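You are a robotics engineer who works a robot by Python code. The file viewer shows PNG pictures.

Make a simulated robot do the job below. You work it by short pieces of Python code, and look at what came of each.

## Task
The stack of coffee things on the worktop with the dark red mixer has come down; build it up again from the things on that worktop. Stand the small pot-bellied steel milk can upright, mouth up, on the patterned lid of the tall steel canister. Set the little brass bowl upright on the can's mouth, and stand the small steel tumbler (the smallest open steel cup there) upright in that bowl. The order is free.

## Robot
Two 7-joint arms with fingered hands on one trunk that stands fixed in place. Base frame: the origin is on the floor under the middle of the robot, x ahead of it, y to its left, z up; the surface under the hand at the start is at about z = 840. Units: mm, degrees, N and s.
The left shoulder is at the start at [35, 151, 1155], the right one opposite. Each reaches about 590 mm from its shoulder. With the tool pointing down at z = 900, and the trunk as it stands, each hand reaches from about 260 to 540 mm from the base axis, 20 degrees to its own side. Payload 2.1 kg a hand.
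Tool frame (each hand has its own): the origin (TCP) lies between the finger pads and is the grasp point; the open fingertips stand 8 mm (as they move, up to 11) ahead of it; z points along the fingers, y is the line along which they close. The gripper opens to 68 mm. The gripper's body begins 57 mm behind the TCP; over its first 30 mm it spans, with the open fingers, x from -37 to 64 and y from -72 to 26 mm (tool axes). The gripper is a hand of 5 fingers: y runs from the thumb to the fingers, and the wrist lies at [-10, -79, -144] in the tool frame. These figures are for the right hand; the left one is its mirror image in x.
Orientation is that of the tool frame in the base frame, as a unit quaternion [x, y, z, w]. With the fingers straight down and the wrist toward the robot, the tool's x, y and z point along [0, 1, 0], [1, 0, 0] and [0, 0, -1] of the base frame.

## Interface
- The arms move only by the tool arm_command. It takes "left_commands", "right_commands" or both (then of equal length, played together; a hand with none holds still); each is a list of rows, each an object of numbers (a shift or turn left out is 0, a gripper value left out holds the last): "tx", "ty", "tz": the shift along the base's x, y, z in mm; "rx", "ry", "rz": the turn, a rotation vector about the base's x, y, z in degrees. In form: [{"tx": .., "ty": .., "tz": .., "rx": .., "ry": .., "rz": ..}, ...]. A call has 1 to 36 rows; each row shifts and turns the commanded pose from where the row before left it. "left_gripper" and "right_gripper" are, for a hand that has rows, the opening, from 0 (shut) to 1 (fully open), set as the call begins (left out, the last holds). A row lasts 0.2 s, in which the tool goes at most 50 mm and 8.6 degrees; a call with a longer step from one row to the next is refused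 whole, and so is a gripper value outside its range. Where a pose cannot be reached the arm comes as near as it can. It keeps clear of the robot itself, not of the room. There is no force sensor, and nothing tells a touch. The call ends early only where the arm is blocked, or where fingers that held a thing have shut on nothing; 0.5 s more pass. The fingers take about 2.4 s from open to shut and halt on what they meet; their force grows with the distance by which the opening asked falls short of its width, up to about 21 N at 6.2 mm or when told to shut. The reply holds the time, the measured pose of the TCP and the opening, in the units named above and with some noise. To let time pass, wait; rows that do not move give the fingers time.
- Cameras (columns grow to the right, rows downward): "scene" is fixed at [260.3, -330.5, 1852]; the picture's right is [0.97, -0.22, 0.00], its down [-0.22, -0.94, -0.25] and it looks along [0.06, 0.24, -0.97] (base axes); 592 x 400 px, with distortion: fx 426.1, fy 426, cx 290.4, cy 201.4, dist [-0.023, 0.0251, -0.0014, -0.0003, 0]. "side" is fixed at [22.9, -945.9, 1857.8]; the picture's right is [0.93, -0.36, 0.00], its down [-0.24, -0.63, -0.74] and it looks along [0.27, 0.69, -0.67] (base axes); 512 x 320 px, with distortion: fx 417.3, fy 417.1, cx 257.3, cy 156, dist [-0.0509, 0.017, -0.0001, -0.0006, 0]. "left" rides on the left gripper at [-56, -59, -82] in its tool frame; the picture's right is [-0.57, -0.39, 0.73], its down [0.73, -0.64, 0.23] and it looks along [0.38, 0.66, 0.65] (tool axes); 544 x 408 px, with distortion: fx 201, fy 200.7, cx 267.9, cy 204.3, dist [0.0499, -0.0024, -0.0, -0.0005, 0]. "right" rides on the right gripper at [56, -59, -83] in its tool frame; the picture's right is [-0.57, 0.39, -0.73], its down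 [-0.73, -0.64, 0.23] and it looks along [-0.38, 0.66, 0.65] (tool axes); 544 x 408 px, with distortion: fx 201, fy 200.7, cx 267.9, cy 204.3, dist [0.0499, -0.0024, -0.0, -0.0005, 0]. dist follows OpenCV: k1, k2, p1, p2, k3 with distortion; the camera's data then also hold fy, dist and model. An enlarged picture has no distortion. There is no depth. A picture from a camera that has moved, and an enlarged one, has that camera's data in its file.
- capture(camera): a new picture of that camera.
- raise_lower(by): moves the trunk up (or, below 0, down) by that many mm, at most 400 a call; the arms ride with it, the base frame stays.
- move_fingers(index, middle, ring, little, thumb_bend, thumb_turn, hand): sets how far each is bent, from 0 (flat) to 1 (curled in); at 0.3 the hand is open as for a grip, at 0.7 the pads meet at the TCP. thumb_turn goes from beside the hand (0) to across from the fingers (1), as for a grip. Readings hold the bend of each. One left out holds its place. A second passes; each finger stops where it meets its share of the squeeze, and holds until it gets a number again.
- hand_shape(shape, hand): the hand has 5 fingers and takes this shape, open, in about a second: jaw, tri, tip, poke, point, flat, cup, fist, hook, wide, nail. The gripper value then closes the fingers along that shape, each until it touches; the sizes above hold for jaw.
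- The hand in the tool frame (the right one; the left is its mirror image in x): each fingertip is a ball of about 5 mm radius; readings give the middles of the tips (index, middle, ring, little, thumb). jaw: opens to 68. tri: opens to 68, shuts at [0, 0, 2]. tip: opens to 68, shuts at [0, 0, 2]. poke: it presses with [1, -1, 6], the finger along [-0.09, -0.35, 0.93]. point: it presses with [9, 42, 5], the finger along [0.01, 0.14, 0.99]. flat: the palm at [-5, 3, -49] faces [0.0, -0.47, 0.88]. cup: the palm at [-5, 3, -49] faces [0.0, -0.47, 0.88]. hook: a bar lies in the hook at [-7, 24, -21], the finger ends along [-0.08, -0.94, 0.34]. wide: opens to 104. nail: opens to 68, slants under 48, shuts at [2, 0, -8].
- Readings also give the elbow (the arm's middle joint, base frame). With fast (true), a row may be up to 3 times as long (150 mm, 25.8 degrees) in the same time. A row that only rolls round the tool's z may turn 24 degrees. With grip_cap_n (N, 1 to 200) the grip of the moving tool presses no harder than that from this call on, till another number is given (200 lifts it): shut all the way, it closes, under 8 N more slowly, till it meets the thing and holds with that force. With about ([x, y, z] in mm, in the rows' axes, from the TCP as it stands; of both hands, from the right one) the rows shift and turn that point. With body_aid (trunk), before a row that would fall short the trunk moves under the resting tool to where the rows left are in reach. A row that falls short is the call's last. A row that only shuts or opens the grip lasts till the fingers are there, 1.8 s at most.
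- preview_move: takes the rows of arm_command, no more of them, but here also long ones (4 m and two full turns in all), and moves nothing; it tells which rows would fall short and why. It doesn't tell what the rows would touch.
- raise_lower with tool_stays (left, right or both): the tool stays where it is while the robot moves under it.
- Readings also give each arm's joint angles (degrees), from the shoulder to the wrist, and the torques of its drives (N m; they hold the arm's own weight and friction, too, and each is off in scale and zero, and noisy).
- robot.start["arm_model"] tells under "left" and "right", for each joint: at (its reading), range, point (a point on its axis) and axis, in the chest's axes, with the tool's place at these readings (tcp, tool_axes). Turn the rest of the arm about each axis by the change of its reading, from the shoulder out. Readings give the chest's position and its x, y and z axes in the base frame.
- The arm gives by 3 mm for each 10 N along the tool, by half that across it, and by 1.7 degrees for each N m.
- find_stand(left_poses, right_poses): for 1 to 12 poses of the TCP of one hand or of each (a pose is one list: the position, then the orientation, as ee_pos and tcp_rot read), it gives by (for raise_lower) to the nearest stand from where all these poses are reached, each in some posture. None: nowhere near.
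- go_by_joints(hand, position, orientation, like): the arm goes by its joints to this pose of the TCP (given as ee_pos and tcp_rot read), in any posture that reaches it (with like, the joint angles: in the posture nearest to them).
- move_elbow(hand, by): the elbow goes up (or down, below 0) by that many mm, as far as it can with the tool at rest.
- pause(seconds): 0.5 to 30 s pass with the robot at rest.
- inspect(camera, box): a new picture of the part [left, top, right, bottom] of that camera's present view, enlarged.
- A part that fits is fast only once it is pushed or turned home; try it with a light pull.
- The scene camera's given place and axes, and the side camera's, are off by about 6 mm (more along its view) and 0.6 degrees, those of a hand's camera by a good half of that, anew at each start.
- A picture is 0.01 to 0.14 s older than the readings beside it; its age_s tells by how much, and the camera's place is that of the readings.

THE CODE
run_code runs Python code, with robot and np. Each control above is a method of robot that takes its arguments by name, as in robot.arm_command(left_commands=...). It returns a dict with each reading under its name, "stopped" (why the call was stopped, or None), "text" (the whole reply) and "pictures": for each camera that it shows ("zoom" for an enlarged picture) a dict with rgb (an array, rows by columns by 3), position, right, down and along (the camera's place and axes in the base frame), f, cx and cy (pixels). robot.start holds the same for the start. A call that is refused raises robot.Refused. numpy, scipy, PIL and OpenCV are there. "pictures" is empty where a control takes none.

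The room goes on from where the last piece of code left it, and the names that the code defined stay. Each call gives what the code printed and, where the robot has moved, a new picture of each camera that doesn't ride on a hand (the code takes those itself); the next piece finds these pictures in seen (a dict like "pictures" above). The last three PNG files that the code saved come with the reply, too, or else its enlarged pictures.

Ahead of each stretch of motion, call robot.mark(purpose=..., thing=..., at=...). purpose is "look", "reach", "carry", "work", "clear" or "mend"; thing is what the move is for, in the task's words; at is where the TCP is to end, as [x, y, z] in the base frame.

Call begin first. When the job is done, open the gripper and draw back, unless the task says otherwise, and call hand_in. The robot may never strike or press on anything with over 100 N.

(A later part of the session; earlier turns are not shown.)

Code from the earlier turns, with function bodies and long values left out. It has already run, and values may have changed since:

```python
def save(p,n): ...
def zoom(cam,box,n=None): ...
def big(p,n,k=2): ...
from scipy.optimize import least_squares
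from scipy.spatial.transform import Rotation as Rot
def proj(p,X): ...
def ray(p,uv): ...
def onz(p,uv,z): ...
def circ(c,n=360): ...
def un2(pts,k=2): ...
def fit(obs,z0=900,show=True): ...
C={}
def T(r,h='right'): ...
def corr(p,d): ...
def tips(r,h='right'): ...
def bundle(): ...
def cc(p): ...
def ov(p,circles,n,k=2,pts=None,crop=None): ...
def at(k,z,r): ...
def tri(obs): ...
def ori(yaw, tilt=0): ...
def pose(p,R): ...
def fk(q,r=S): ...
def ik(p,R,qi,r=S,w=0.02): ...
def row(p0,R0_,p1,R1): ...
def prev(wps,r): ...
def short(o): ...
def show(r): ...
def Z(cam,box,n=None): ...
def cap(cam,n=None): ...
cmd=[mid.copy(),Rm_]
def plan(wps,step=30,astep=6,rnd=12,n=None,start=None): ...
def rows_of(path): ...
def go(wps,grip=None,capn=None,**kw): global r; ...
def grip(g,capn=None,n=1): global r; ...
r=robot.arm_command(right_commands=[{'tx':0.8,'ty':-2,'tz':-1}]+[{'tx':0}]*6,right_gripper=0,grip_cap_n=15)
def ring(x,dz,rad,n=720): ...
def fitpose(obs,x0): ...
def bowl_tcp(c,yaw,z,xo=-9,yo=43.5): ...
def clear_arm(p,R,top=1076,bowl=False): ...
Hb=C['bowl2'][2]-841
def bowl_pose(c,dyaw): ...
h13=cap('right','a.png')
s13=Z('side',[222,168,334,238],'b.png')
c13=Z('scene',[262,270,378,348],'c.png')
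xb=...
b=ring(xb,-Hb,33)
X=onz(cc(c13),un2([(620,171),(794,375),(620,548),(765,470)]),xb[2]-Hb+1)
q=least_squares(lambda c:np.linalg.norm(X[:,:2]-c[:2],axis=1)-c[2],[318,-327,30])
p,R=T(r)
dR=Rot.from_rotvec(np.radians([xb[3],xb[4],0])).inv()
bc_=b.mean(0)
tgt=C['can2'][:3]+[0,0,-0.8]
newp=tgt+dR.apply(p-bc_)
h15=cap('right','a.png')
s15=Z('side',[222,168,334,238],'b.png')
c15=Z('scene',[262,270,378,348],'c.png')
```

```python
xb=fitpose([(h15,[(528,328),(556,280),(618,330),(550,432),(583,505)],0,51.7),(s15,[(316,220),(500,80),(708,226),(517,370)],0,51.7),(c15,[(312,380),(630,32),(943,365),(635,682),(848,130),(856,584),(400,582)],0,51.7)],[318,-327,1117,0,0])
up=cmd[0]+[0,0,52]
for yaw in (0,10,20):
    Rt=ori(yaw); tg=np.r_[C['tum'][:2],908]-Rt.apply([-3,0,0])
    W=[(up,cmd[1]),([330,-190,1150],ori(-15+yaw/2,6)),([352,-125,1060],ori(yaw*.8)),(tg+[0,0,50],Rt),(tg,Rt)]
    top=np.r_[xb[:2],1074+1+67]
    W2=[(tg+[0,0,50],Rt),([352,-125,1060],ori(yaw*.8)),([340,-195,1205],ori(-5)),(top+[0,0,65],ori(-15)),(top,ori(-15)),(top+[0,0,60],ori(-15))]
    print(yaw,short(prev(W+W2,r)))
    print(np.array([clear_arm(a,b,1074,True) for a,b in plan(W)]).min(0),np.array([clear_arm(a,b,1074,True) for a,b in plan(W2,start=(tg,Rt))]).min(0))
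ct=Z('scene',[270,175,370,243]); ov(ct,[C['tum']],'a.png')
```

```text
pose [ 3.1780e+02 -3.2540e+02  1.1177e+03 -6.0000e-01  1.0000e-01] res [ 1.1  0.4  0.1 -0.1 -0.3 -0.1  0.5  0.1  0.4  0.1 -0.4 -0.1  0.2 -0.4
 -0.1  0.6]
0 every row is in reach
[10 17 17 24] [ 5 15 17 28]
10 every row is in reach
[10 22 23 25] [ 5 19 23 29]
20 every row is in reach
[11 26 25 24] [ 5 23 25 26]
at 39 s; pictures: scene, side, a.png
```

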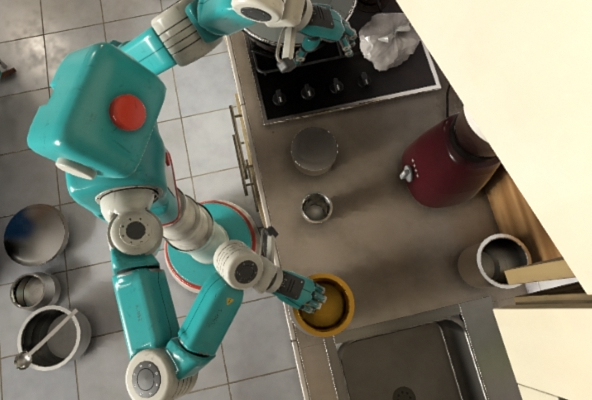

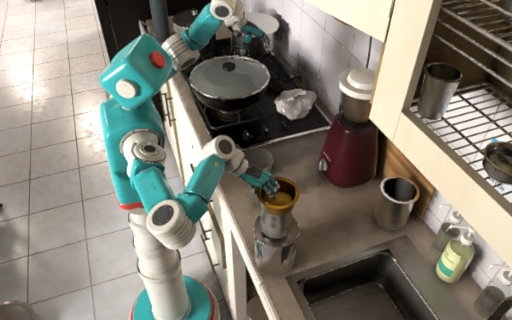

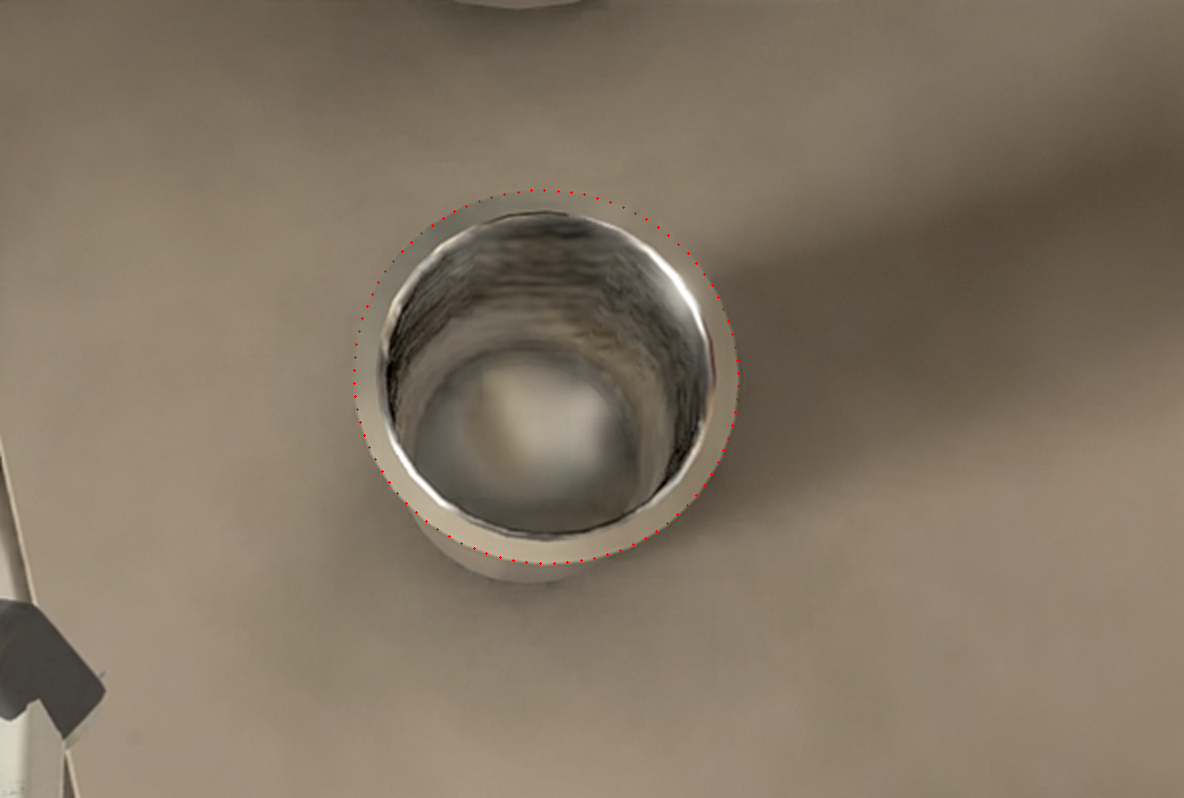

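```python
yaw=18
Rt=ori(yaw); tg=np.r_[C['tum'][:2],908]-Rt.apply([-3,0,0])
W=[([305,-215,1148],ori(-8,5)),([328,-140,1060],ori(12)),(tg+[-4,0,60],Rt),(tg+[0,0,35],Rt)]
qq=np.array(r['right_joint angles'])
for a,b in plan(W+[(tg,Rt)],start=(up,cmd[1])):
    qq,e=ik(a,b,qq,r); print(np.round(a),clear_arm(a,b,1074,True),np.round(qq),np.round(fk(qq,r)[2][3]))
W2=[(tg+[0,0,50],Rt),([328,-140,1060],ori(12)),([315,-200,1200],ori(0)),(top+[0,0,65],ori(-15)),(top,ori(-15)),(top+[0,0,60],ori(-15))]
print(short(prev([(up,cmd[1])]+W+[(tg,Rt)]+W2,r)))
for a,b in plan(W2,start=(tg,Rt),step=45):
    qq,e=ik(a,b,qq,r); print(np.round(a),clear_arm(a,b,1074,True),np.round(qq),np.round(fk(qq,r)[2][3]))
```

```text
[ 296. -290. 1147.] [47, 105, 126, 126] [  84.   83.  -43.  131.   64. -106.   65.] [  80. -365. 1166.]
[ 297. -280. 1147.] [44, 105, 129, 129] [  85.   82.  -43.  131.   66. -106.   64.] [  85. -364. 1166.]
[ 299. -266. 1147.] [38, 103, 133, 133] [  85.   79.  -42.  131.   68. -105.   62.] [  94. -362. 1165.]
[ 301. -249. 1147.] [32, 96, 136, 136] [  86.   76.  -42.  130.   71. -105.   60.] [ 104. -359. 1165.]
[ 303. -231. 1148.] [26, 88, 140, 140] [  87.   73.  -42.  129.   74. -105.   58.] [ 115. -355. 1164.]
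[ 306. -214. 1144.] [21, 78, 139, 139] [  87.   71.  -42.  129.   76. -104.   56.] [ 125. -351. 1163.]
[ 311. -196. 1126.] [21, 65, 124, 127] [  84.   69.  -44.  130.   74. -100.   56.] [ 132. -348. 1156.]
[ 316. -178. 1104.] [25, 54, 107, 114] [ 80.  66. -47. 131.  72. -96.  54.] [ 140. -343. 1148.]
[ 322. -159. 1083.] [35, 46, 89, 103] [ 77.  64. -49. 131.  69. -93.  53.] [ 149. -337. 1138.]
[ 328. -143. 1061.] [46, 40, 73, 94] [ 74.  60. -52. 130.  66. -89.  50.] [ 158. -331. 1127.]
[ 337. -133. 1036.] [50, 41, 56, 84] [ 70.  58. -55. 128.  61. -85.  49.] [ 162. -326. 1115.]
[ 347. -125. 1010.] [57, 41, 41, 70] [ 67.  56. -58. 125.  55. -80.  47.] [ 165. -320. 1103.]
[ 357. -118.  984.] [66, 42, 31, 56] [ 63.  54. -61. 121.  51. -75.  45.] [ 168. -313. 1091.]
[ 364. -113.  957.] [73, 44, 27, 42] [ 60.  52. -63. 117.  47. -71.  44.] [ 169. -308. 1080.]
[ 366. -113.  933.] [75, 49, 27, 32] [ 57.  51. -65. 114.  43. -67.  44.] [ 166. -305. 1070.]
[ 367. -113.  916.] [76, 54, 28, 27] [ 55.  50. -66. 112.  40. -64.  44.] [ 164. -303. 1063.]
[ 367. -113.  908.] [76, 57, 29, 25] [ 54.  50. -67. 111.  39. -62.  44.] [ 163. -302. 1060.]
every row is in reach
[ 367. -113.  920.] [76, 53, 28, 28] [ 55.  50. -66. 113.  41. -64.  44.] [ 165. -303. 1065.]
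[ 366. -113.  944.] [75, 46, 26, 36] [ 59.  51. -64. 115.  45. -68.  44.] [ 168. -306. 1074.]
[ 359. -118.  978.] [68, 42, 29, 52] [ 63.  53. -61. 120.  50. -74.  45.] [ 168. -313. 1089.]
[ 344. -129. 1016.] [55, 41, 45, 74] [ 68.  57. -58. 126.  57. -81.  48.] [ 163. -322. 1107.]
[ 331. -139. 1055.] [46, 39, 68, 92] [ 73.  60. -53. 129.  65. -88.  50.] [ 160. -329. 1125.]
[ 325. -154. 1093.] [26, 38, 93, 111] [ 80.  61. -49. 128.  72. -95.  50.] [ 158. -332. 1142.]
[ 321. -171. 1132.] [12, 44, 119, 136] [  87.   60.  -46.  123.   78. -101.   49.] [ 159. -331. 1158.]
[ 318. -187. 1170.] [6, 60, 142, 166] [  95.   59.  -44.  117.   81. -109.   47.] [ 162. -328. 1176.]
[ 315. -211. 1199.] [18, 82, 162, 187] [ 101.   59.  -44.  109.   81. -114.   44.] [ 160. -328. 1189.]
[ 316. -252. 1203.] [32, 102, 173, 183] [ 101.   64.  -44.  105.   79. -114.   38.] [ 143. -339. 1188.]
[ 317. -294. 1205.] [49, 119, 176, 182] [ 102.   68.  -44.   98.   75. -113.   32.] [ 130. -346. 1187.]
[ 318. -324. 1195.] [58, 126, 169, 170] [  99.   72.  -44.   96.   73. -110.   28.] [ 117. -353. 1181.]
[ 318. -325. 1156.] [60, 111, 132, 132] [ 91.  80. -47. 104.  77. -99.  32.] [  90. -363. 1170.]
[ 318. -325. 1166.] [58, 116, 142, 142] [  93.   78.  -47.  102.   76. -102.   31.] [  97. -361. 1172.]
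[ 318. -325. 1190.] [58, 126, 165, 165] [  99.   73.  -46.   97.   74. -108.   29.] [ 112. -355. 1180.]
[ 318. -325. 1202.] [60, 127, 174, 177] [ 102.   71.  -46.   94.   73. -111.   27.] [ 119. -351. 1185.]
at 39 s; pictures: scene, side
```

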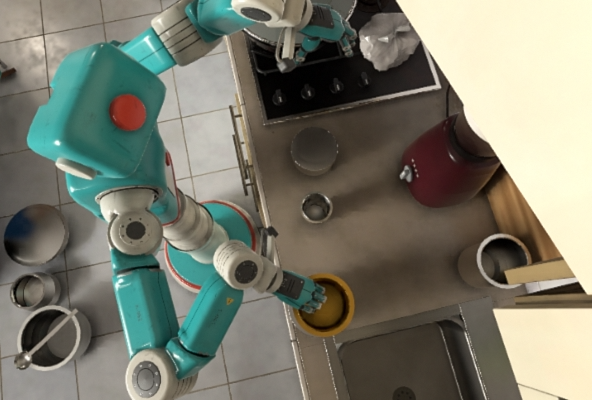

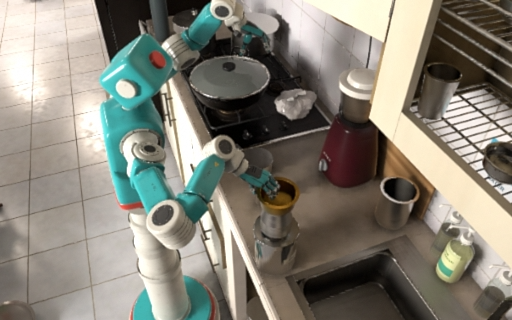

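```python
if go([(up,cmd[1])],n=4):
    robot.mark(purpose="reach",thing="small steel tumbler",at=[float(v) for v in tg])
    go(W,grip=0.9,step=30)
h16=cap('right'); ov(h16,[C['tum']],'a.png',pts=tips(r))
s16=Z('side',[170,140,362,260]); ov(s16,[C['tum'],ring(xb,0,51.7,90)],'b.png',pts=tips(r))
c16=Z('scene',[190,170,450,346]); ov(c16,[C['tum'],ring(xb,0,51.7,90)],'c.png',pts=tips(r))
```

```text
stopped: None t 40.6
   right_ee_pos [296.9, -294.5, 1146.7]
   right_tcp_rot [0.877, 0.469, 0.044, 0.097]
   right_grip_width 38.1
   right_bend [0.47, 0.48, 0.47, 0.47, 0.49, 1.0]
   right_fingertips [[3.8, 24.5, 2.6], [-7.0, 24.1, 1.8], [-18.2, 23.8, -0.5], [-27.8, 25.7, -8.6], [-0.9, -25.5, 1.4]]
   right_joint angles [82.3, 83.8, -40.9, 131.9, 63.8, -106.7, 66.3]
   right_joint torques [2.08, 0.97, 2.13, -0.26, -0.14, 0.18, 0.0]
   right_elbow [79.0, -367.2, 1166.6]
   chest position [18.7, -1.7, 1156.0]
   err [1.2 0.5 0.2] [-0.1  0.3  0.1]
stopped: None t 44.2
   right_ee_pos [368.1, -112.6, 942.6]
   right_tcp_rot [0.587, 0.809, 0.0, -0.002]
   right_grip_width 93.0
   right_bend [0.18, 0.19, 0.17, 0.06, 0.0, 1.0]
   right_fingertips [[4.5, 51.1, -5.4], [-7.0, 50.3, -4.9], [-18.3, 50.8, -8.1], [-29.1, 48.0, -21.0], [0.2, -52.1, -5.0]]
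   right_joint angles [56.8, 50.7, -62.5, 116.6, 43.9, -69.6, 43.8]
   right_joint torques [4.09, 0.81, 2.31, 0.54, -0.2, 0.22, 0.06]
   right_elbow [162.4, -306.2, 1070.3]
   chest position [20.0, -1.4, 1156.3]
   err [ 1.5  0.5 -0.4] [0.1 0.2 0.1]
at 44 s; pictures: scene, side, a.png, b.png, c.png
```

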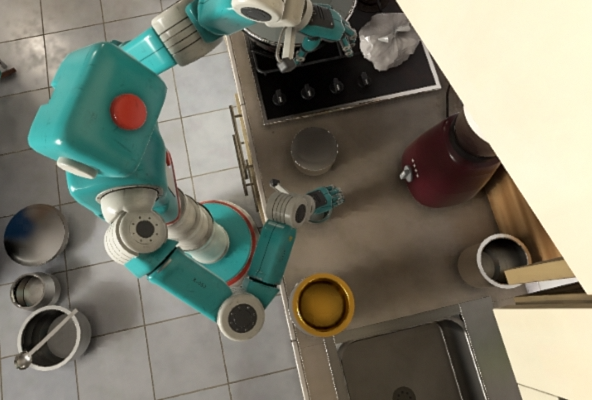

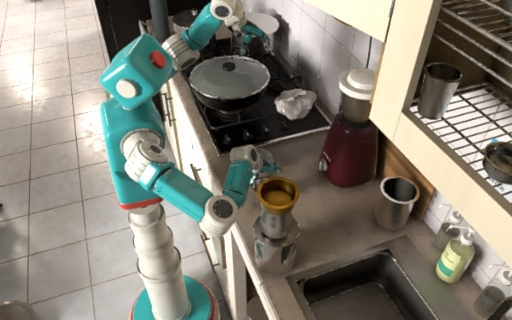

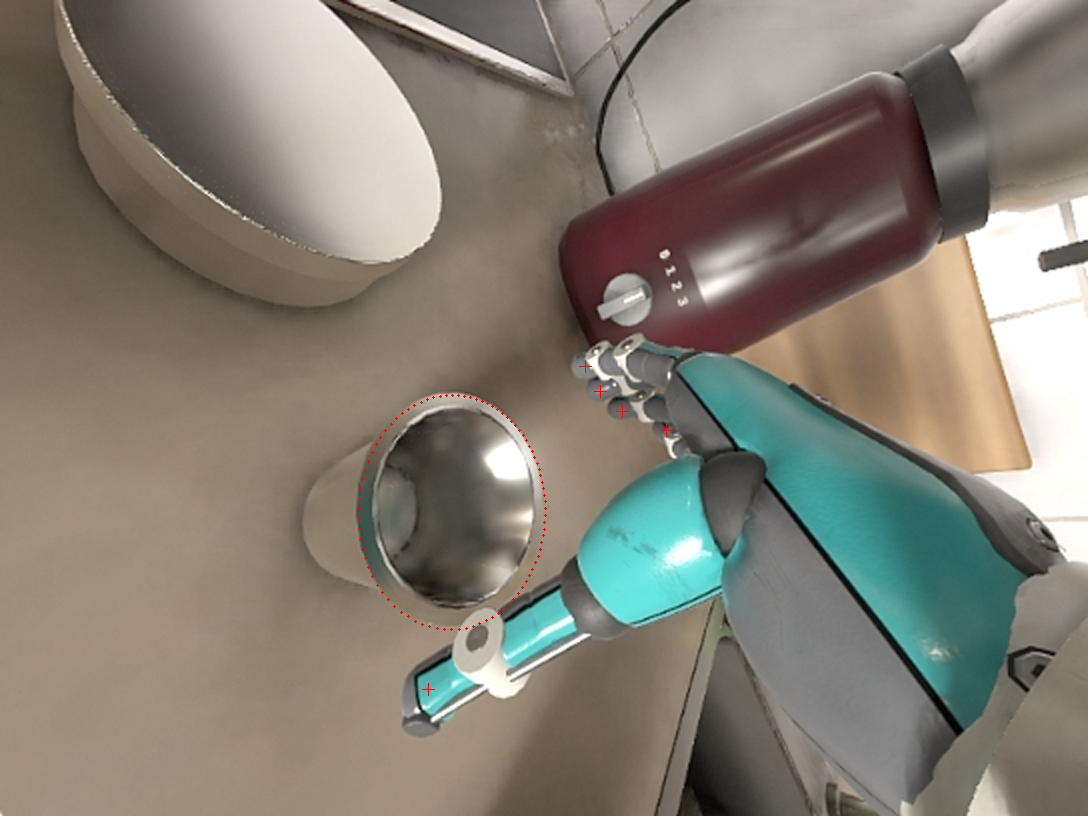

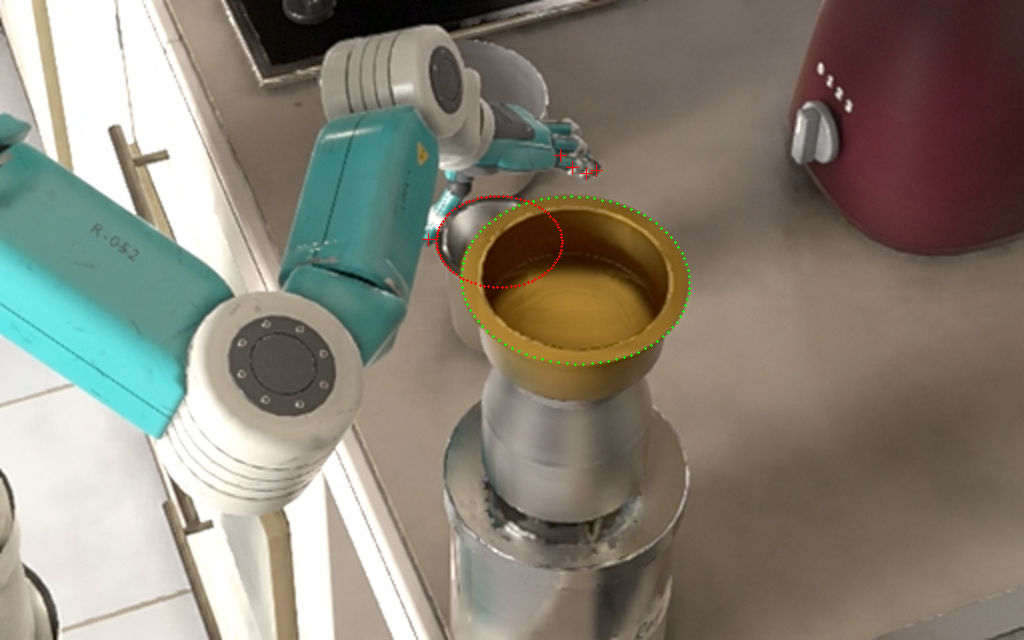

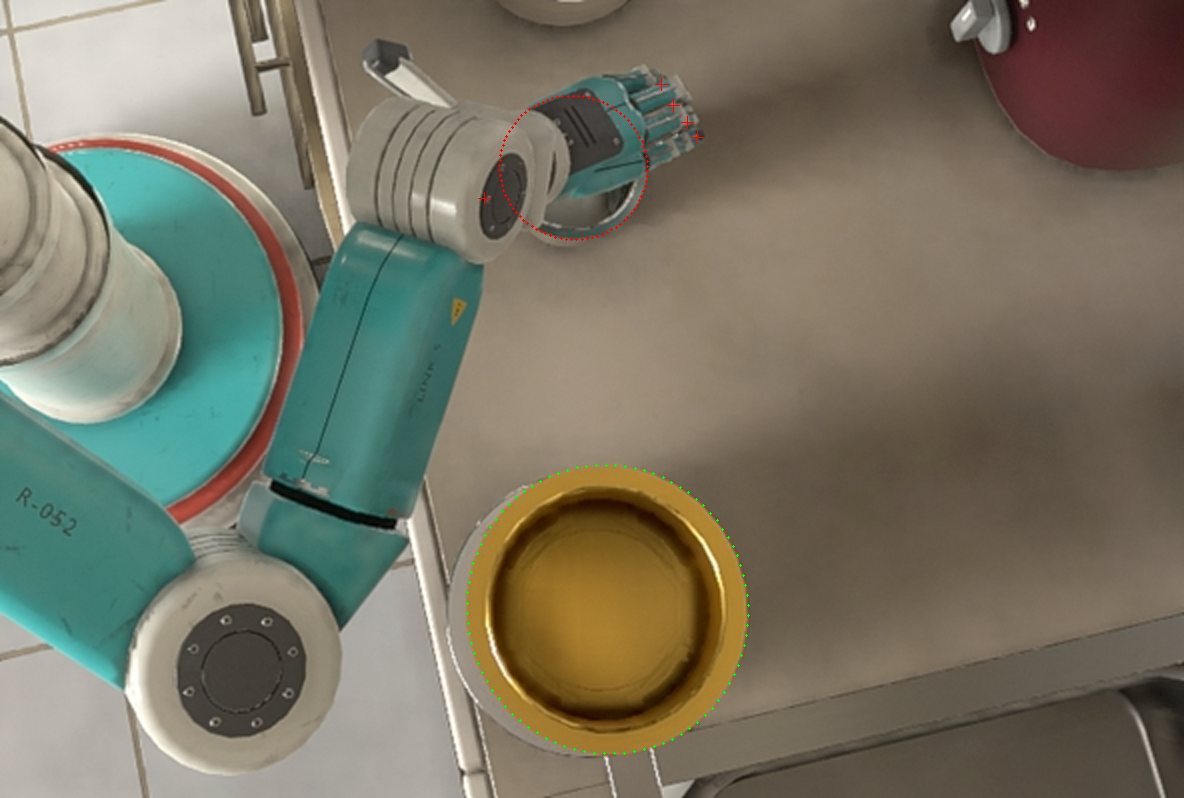

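```python
if go([(tg+[0,0.5,0],Rt)],n=4):
    grip(0,capn=10)
h17=cap('right'); ov(h17,[C['tum']],'a.png',pts=tips(r))
c17=Z('scene',[270,175,370,243]); ov(c17,[C['tum']],'b.png',pts=tips(r))
p,R=T(r); print(R.inv().apply(C['tum'][:3]-p))
```

```text
stopped: None t 45.4
   right_ee_pos [365.9, -112.7, 908.2]
   right_tcp_rot [0.587, 0.809, 0.0, -0.002]
   right_grip_width 93.0
   right_bend [0.18, 0.19, 0.17, 0.06, 0.0, 1.0]
   right_fingertips [[4.5, 51.1, -5.4], [-7.0, 50.3, -4.9], [-18.3, 50.8, -8.1], [-29.1, 48.0, -21.0], [0.2, -52.1, -5.0]]
   right_joint angles [51.7, 49.4, -64.5, 112.7, 38.1, -63.9, 44.0]
   right_joint torques [3.98, 1.84, 2.3, 1.1, -0.17, 0.08, 0.06]
   right_elbow [159.3, -302.7, 1054.8]
   chest position [20.0, -1.3, 1156.3]
   err [-0.7 -0.1  0.2] [0.1 0.2 0.1]
stopped: None t 47.9
   right_ee_pos [366.3, -112.5, 908.7]
   right_tcp_rot [0.587, 0.809, 0.001, -0.002]
   right_grip_width 58.1
   right_bend [0.36, 0.41, 0.42, 0.43, 0.35, 0.98]
   right_fingertips [[3.7, 31.8, 4.0], [-8.4, 28.4, 2.9], [-18.9, 29.1, -0.3], [-28.0, 29.0, -8.4], [0.8, -36.7, 2.1]]
   right_joint angles [51.8, 49.3, -64.5, 112.6, 38.2, -64.0, 43.9]
   right_joint torques [4.44, 0.89, 2.32, 0.75, -0.16, 0.2, 0.03]
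   right_elbow [162.0, -298.7, 1053.9]
   chest position [19.7, -1.3, 1156.3]
[-3.59428317  0.06121194 -7.24340855]
at 48 s; pictures: scene, side, a.png, b.png
```

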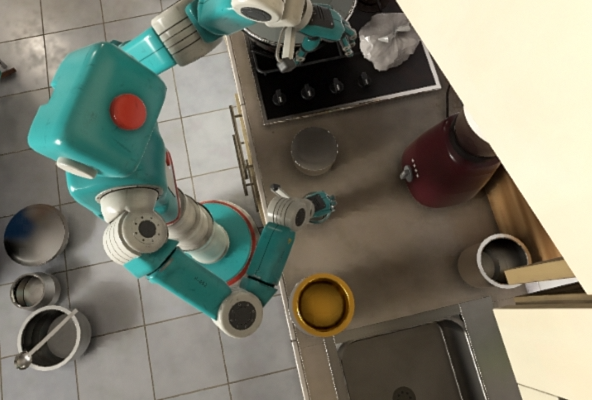

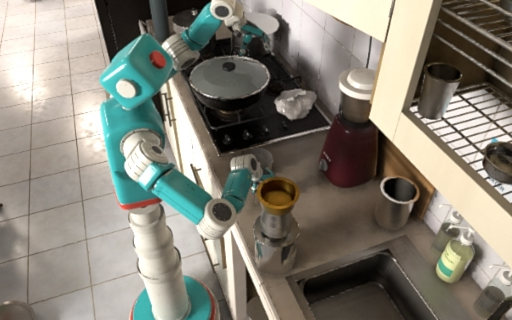

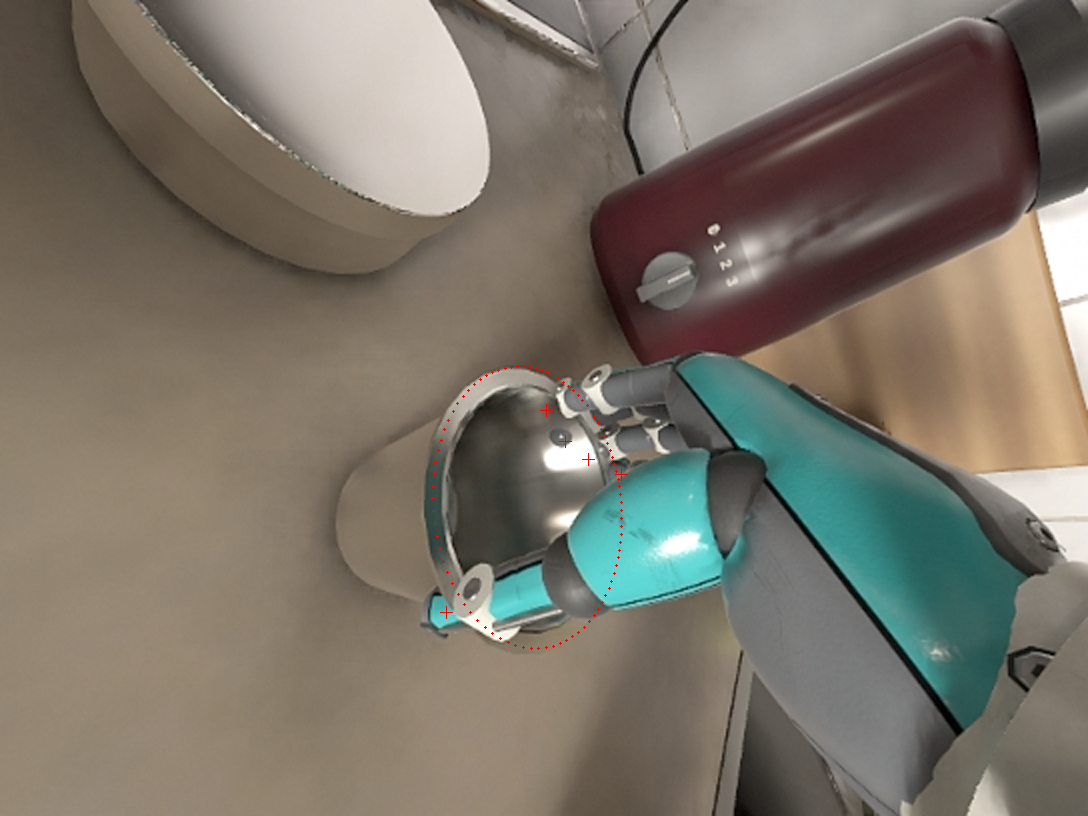

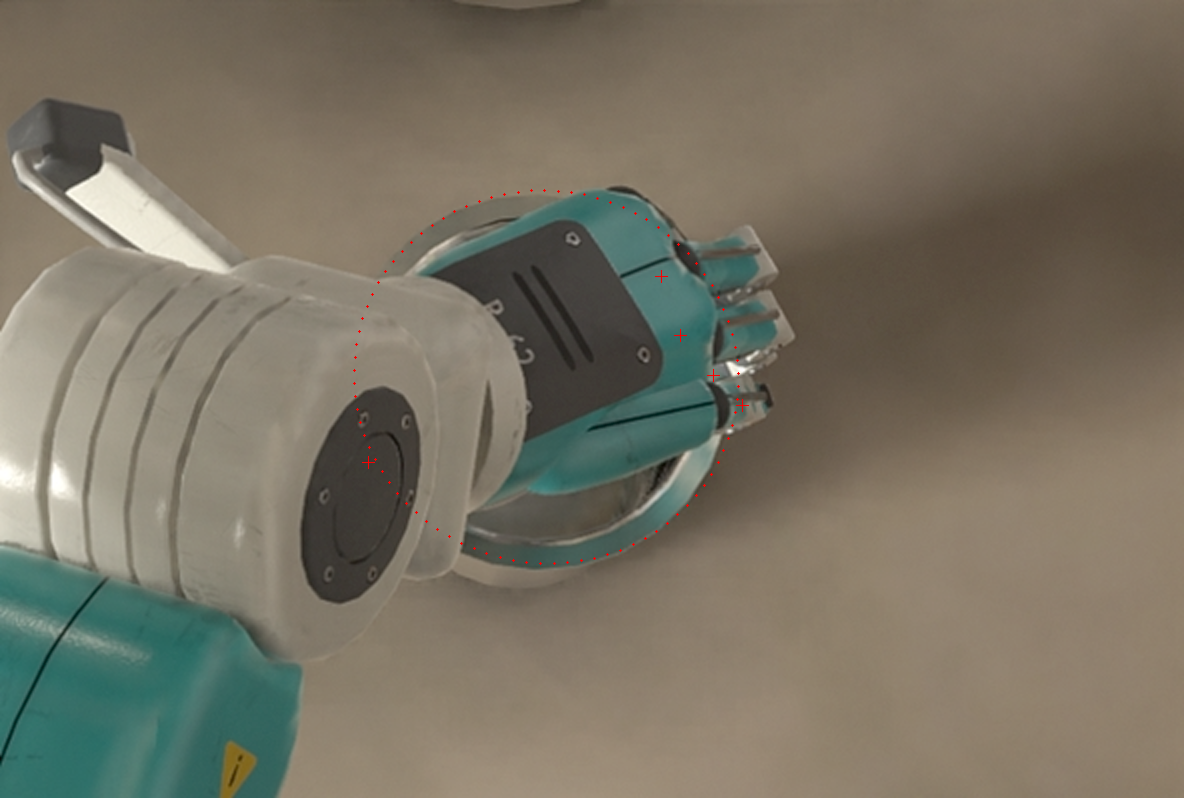

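```python
Rq=ori(-15); tum_t=np.array([-4,-2.5,-6])
tp=np.r_[xb[:2],1075+75]-Rq.apply(tum_t)
robot.mark(purpose="carry",thing="small steel tumbler",at=[float(v) for v in tp])
go([(cmd[0]+[0,0,40],Rt)],n=4)
if r['stopped'] is None and 53<r['right_grip_width']<63:
    go([([330,-138,1060],ori(12)),([312,-205,1212],ori(0)),(tp+[0,0,66],Rq)],step=28,rnd=15)
h18=cap('right','a.png')
s18=Z('side',[205,130,349,220],'b.png')
c18=Z('scene',[262,270,378,348],'c.png')
```

```text
stopped: None t 49.1
   right_ee_pos [367.1, -113.0, 947.9]
   right_tcp_rot [0.587, 0.809, 0.002, -0.002]
   right_grip_width 57.8
   right_bend [0.37, 0.41, 0.42, 0.46, 0.35, 0.98]
   right_fingertips [[3.7, 31.8, 4.0], [-6.8, 29.5, 3.0], [-18.0, 28.9, 0.3], [-28.2, 27.5, -8.7], [0.2, -37.5, 1.6]]
   right_joint angles [58.3, 51.1, -63.1, 117.0, 44.8, -70.0, 44.2]
   right_joint torques [4.74, 1.67, 2.58, 1.0, -0.14, 0.25, 0.01]
   right_elbow [166.3, -306.3, 1074.9]
   chest position [20.1, -1.3, 1156.6]
   err [ 0.5 -0.4 -0.1] [0.3 0.1 0.1]
stopped: None t 53.3
   right_ee_pos [321.4, -323.1, 1208.3]
   right_tcp_rot [0.793, 0.609, -0.001, 0.0]
   right_grip_width 60.5
   right_bend [0.35, 0.41, 0.42, 0.46, 0.32, 0.99]
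   right_fingertips [[3.7, 31.8, 4.0], [-7.7, 29.5, 2.0], [-18.0, 28.9, 0.3], [-28.2, 27.5, -8.7], [-0.3, -37.5, 0.4]]
   right_joint angles [117.3, 71.8, -63.2, 93.1, 77.8, -108.0, 29.3]
   right_joint torques [3.5, -2.37, 1.88, 0.17, -0.08, 0.27, 0.04]
   right_elbow [112.4, -354.7, 1201.2]
   chest position [19.5, -2.2, 1157.0]
   err [ 0.2 -0.9 -1.7] [-0.1  0.1  0. ]
at 53 s; pictures: scene, side, a.png, b.png, c.png
```

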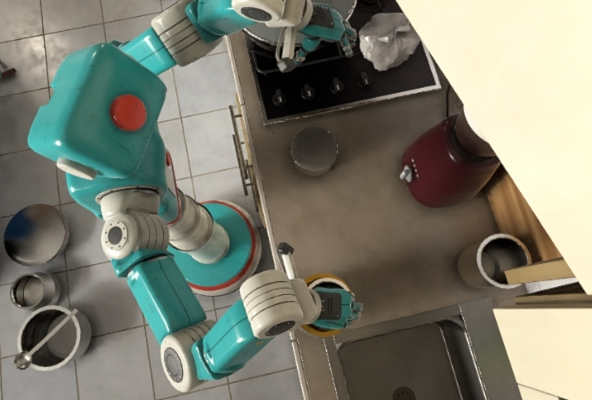

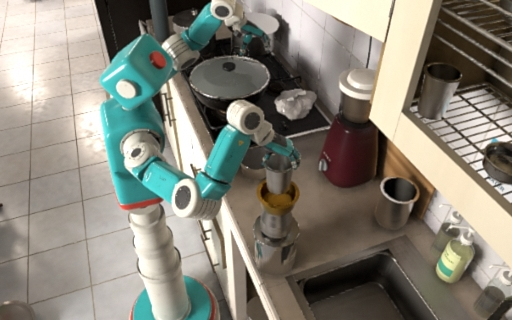

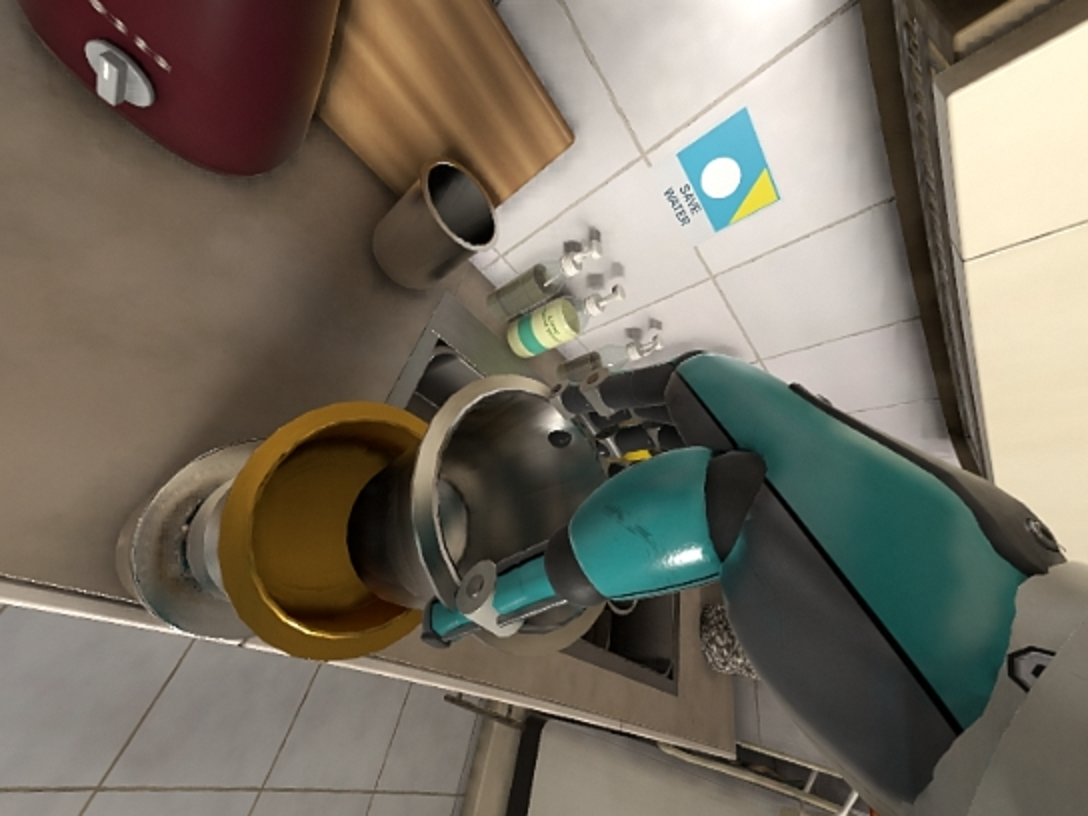

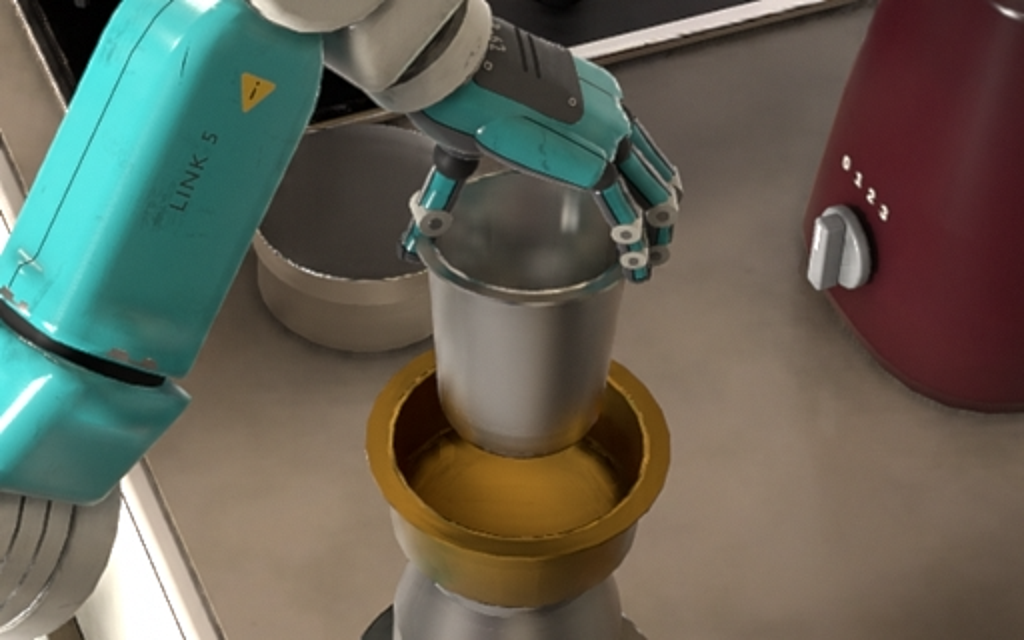

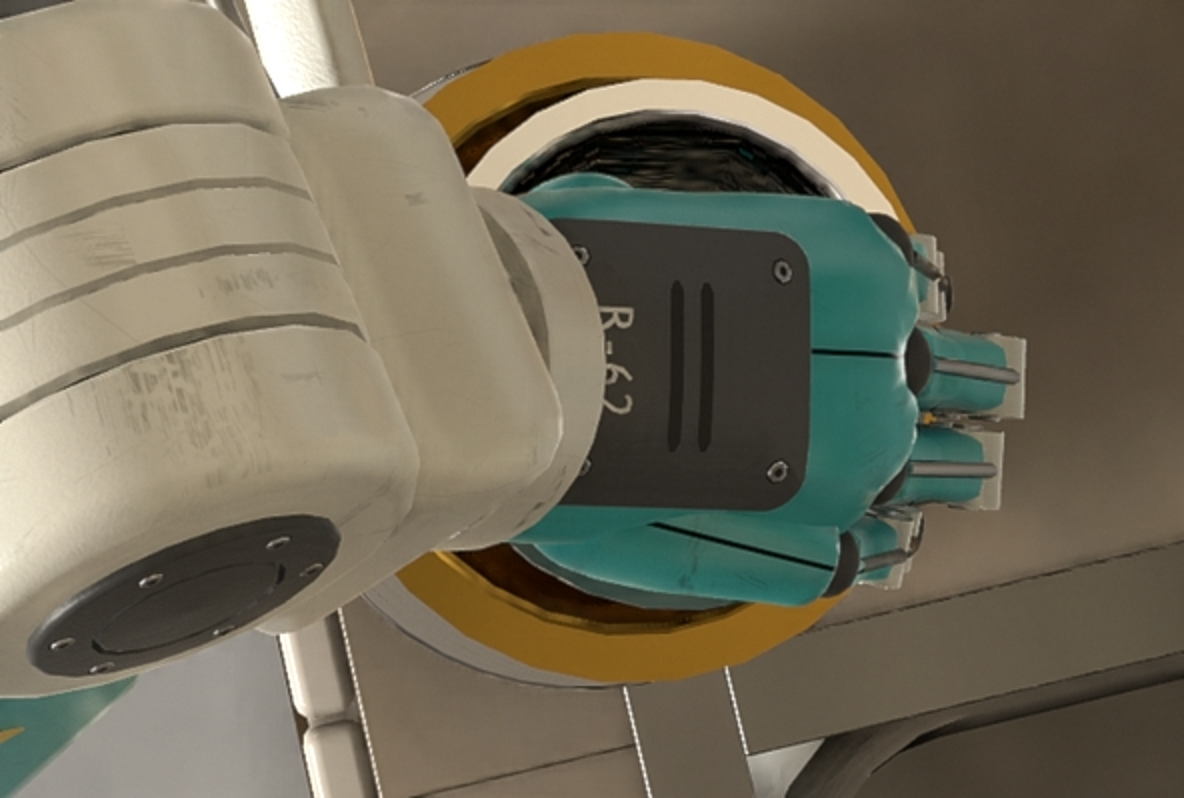

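```python
xt=fitpose([(h18,[(411,500),(510,375),(535,655),(450,398),(585,630),(432,585)],0,36.7),(s18,[(530,303),(450,283),(605,285),(420,252),(500,172)],0,36.7),(c18,[(675,78),(468,180),(890,212),(555,104),(810,122),(680,609),(545,572)],0,36.7),
   (h18,[(346,535),(375,595)],-70,27),(s18,[(522,458),(460,432),(585,432)],-70,27)],[318,-327,1215,0,0])
Ht=C['tum'][2]-841
b=ring(xt,-Ht,23); print('bottom',b.mean(0),b[:,2].min())
p,R=T(r); print('in tool',R.inv().apply(xt[:3]-p)); print('tips rel',np.round(tips(r)-xt[:3],1))
ov(h18,[ring(xt,0,36.7,90),ring(xt,-70,27,90),ring(xb,0,51.7,90)],'a.png')
ov(s18,[ring(xt,0,36.7,90),ring(xt,-70,27,90),ring(xb,0,51.7,90)],'b.png')
```

```text
pose [ 317.8 -324.5 1214.    -6.9    2.4] res [ 0.1  0.7 -0.7  0.3 -1.  -0.3 -0.3 -0.1 -1.4 -0.7 -2.  -0.3 -0.3 -1.1
 -0.2 -0.5  0.9  1.4  0.6 -0.3  0.6 -1.5 -2.3]
bottom [ 314.7677085  -333.4784872  1139.63991377] 1136.7307891307732
in tool [-2.29628919 -3.12037515 -5.65890443]
tips rel [[ 35.3  -3.2  -9.7]
 [ 30.1 -13.6  -7.7]
 [ 26.9 -23.4  -6. ]
 [ 22.9 -32.9   3. ]
 [-32.7  10.8  -6. ]]
at 53 s; pictures: a.png, b.png
```

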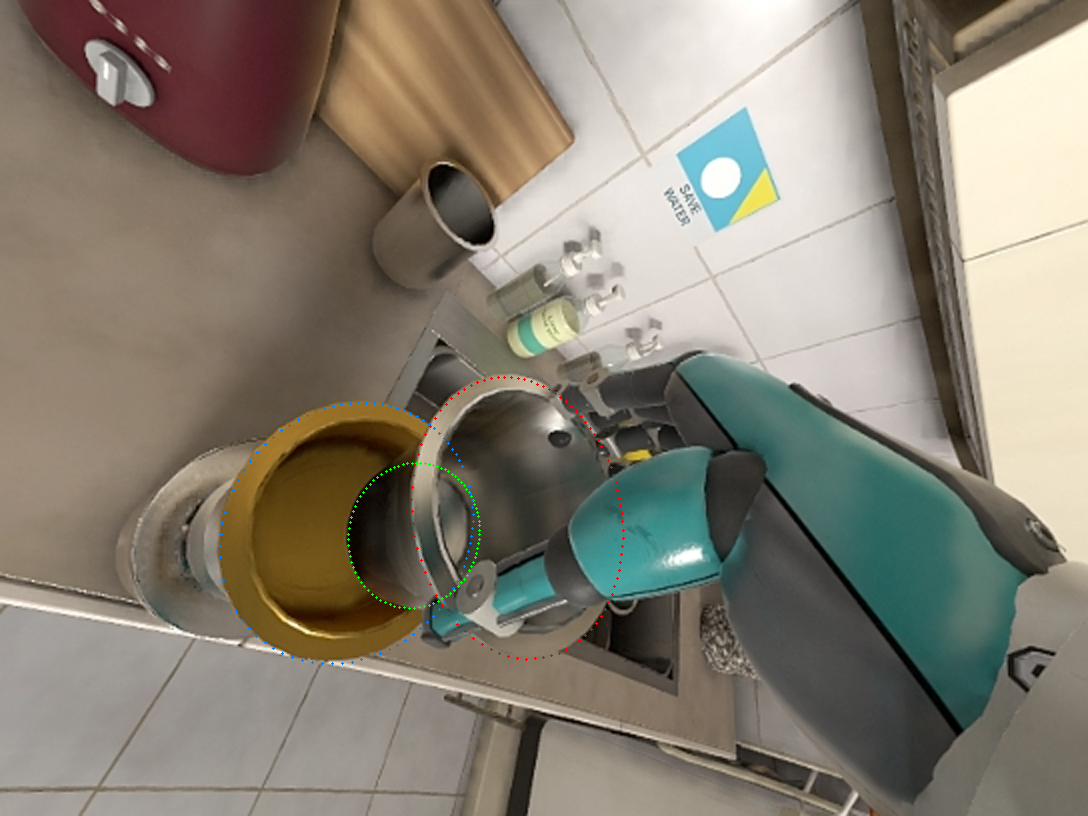

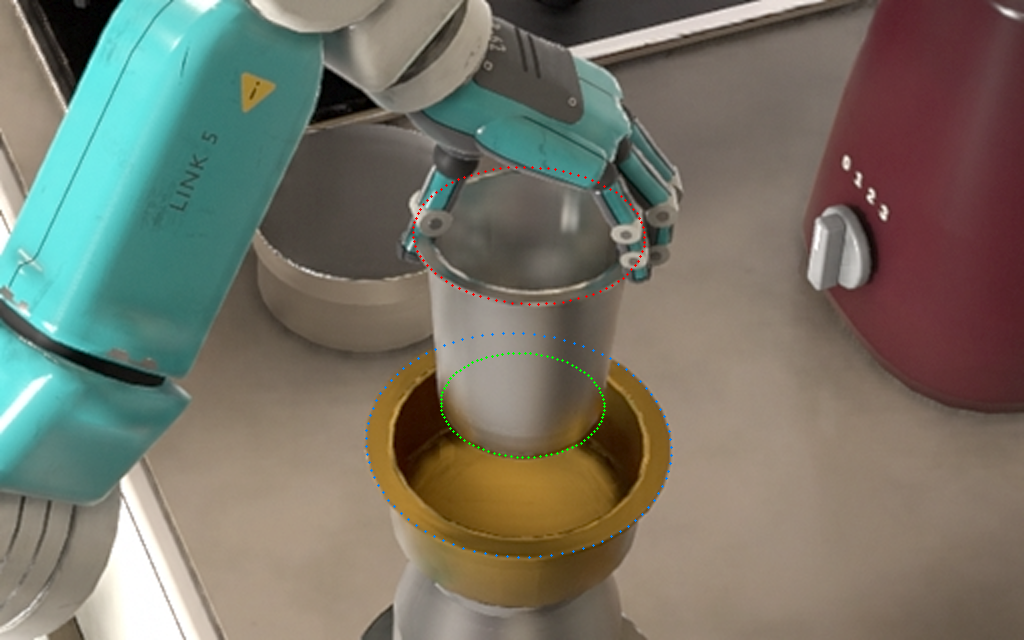

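```python
p,R=T(r); dR=Rot.from_rotvec(np.radians([xt[3],xt[4],0])).inv()
tgt=np.array([317.4,-325.9,1076+Ht+6])
newp=tgt+dR.apply(p-xt[:3]); newR=dR*cmd[1]
go([(newp+[0,0,25],newR),(newp,newR)],n=7,rnd=0)
h19=cap('right','a.png')
s19=Z('side',[213,145,341,225],'b.png')
c19=Z('scene',[262,270,378,348],'c.png')
```

```text
stopped: None t 54.9
   right_ee_pos [320.9, -324.7, 1152.6]
   right_tcp_rot [0.792, 0.608, 0.052, -0.036]
   right_grip_width 60.8
   right_bend [0.35, 0.41, 0.41, 0.46, 0.32, 0.99]
   right_fingertips [[3.1, 32.5, 3.8], [-6.8, 28.6, 3.1], [-17.8, 28.7, 0.9], [-28.2, 27.5, -8.7], [-1.1, -38.8, 1.3]]
   right_joint angles [105.4, 85.1, -64.7, 103.8, 84.2, -90.6, 34.4]
   right_joint torques [2.66, -1.23, 2.25, -0.31, -0.1, 0.26, 0.02]
   right_elbow [74.8, -365.4, 1175.7]
   chest position [19.2, -2.4, 1157.0]
   err [-0.3 -0.9  1. ] [0.  0.1 0. ]
at 55 s; pictures: scene, side, a.png, b.png, c.png
```

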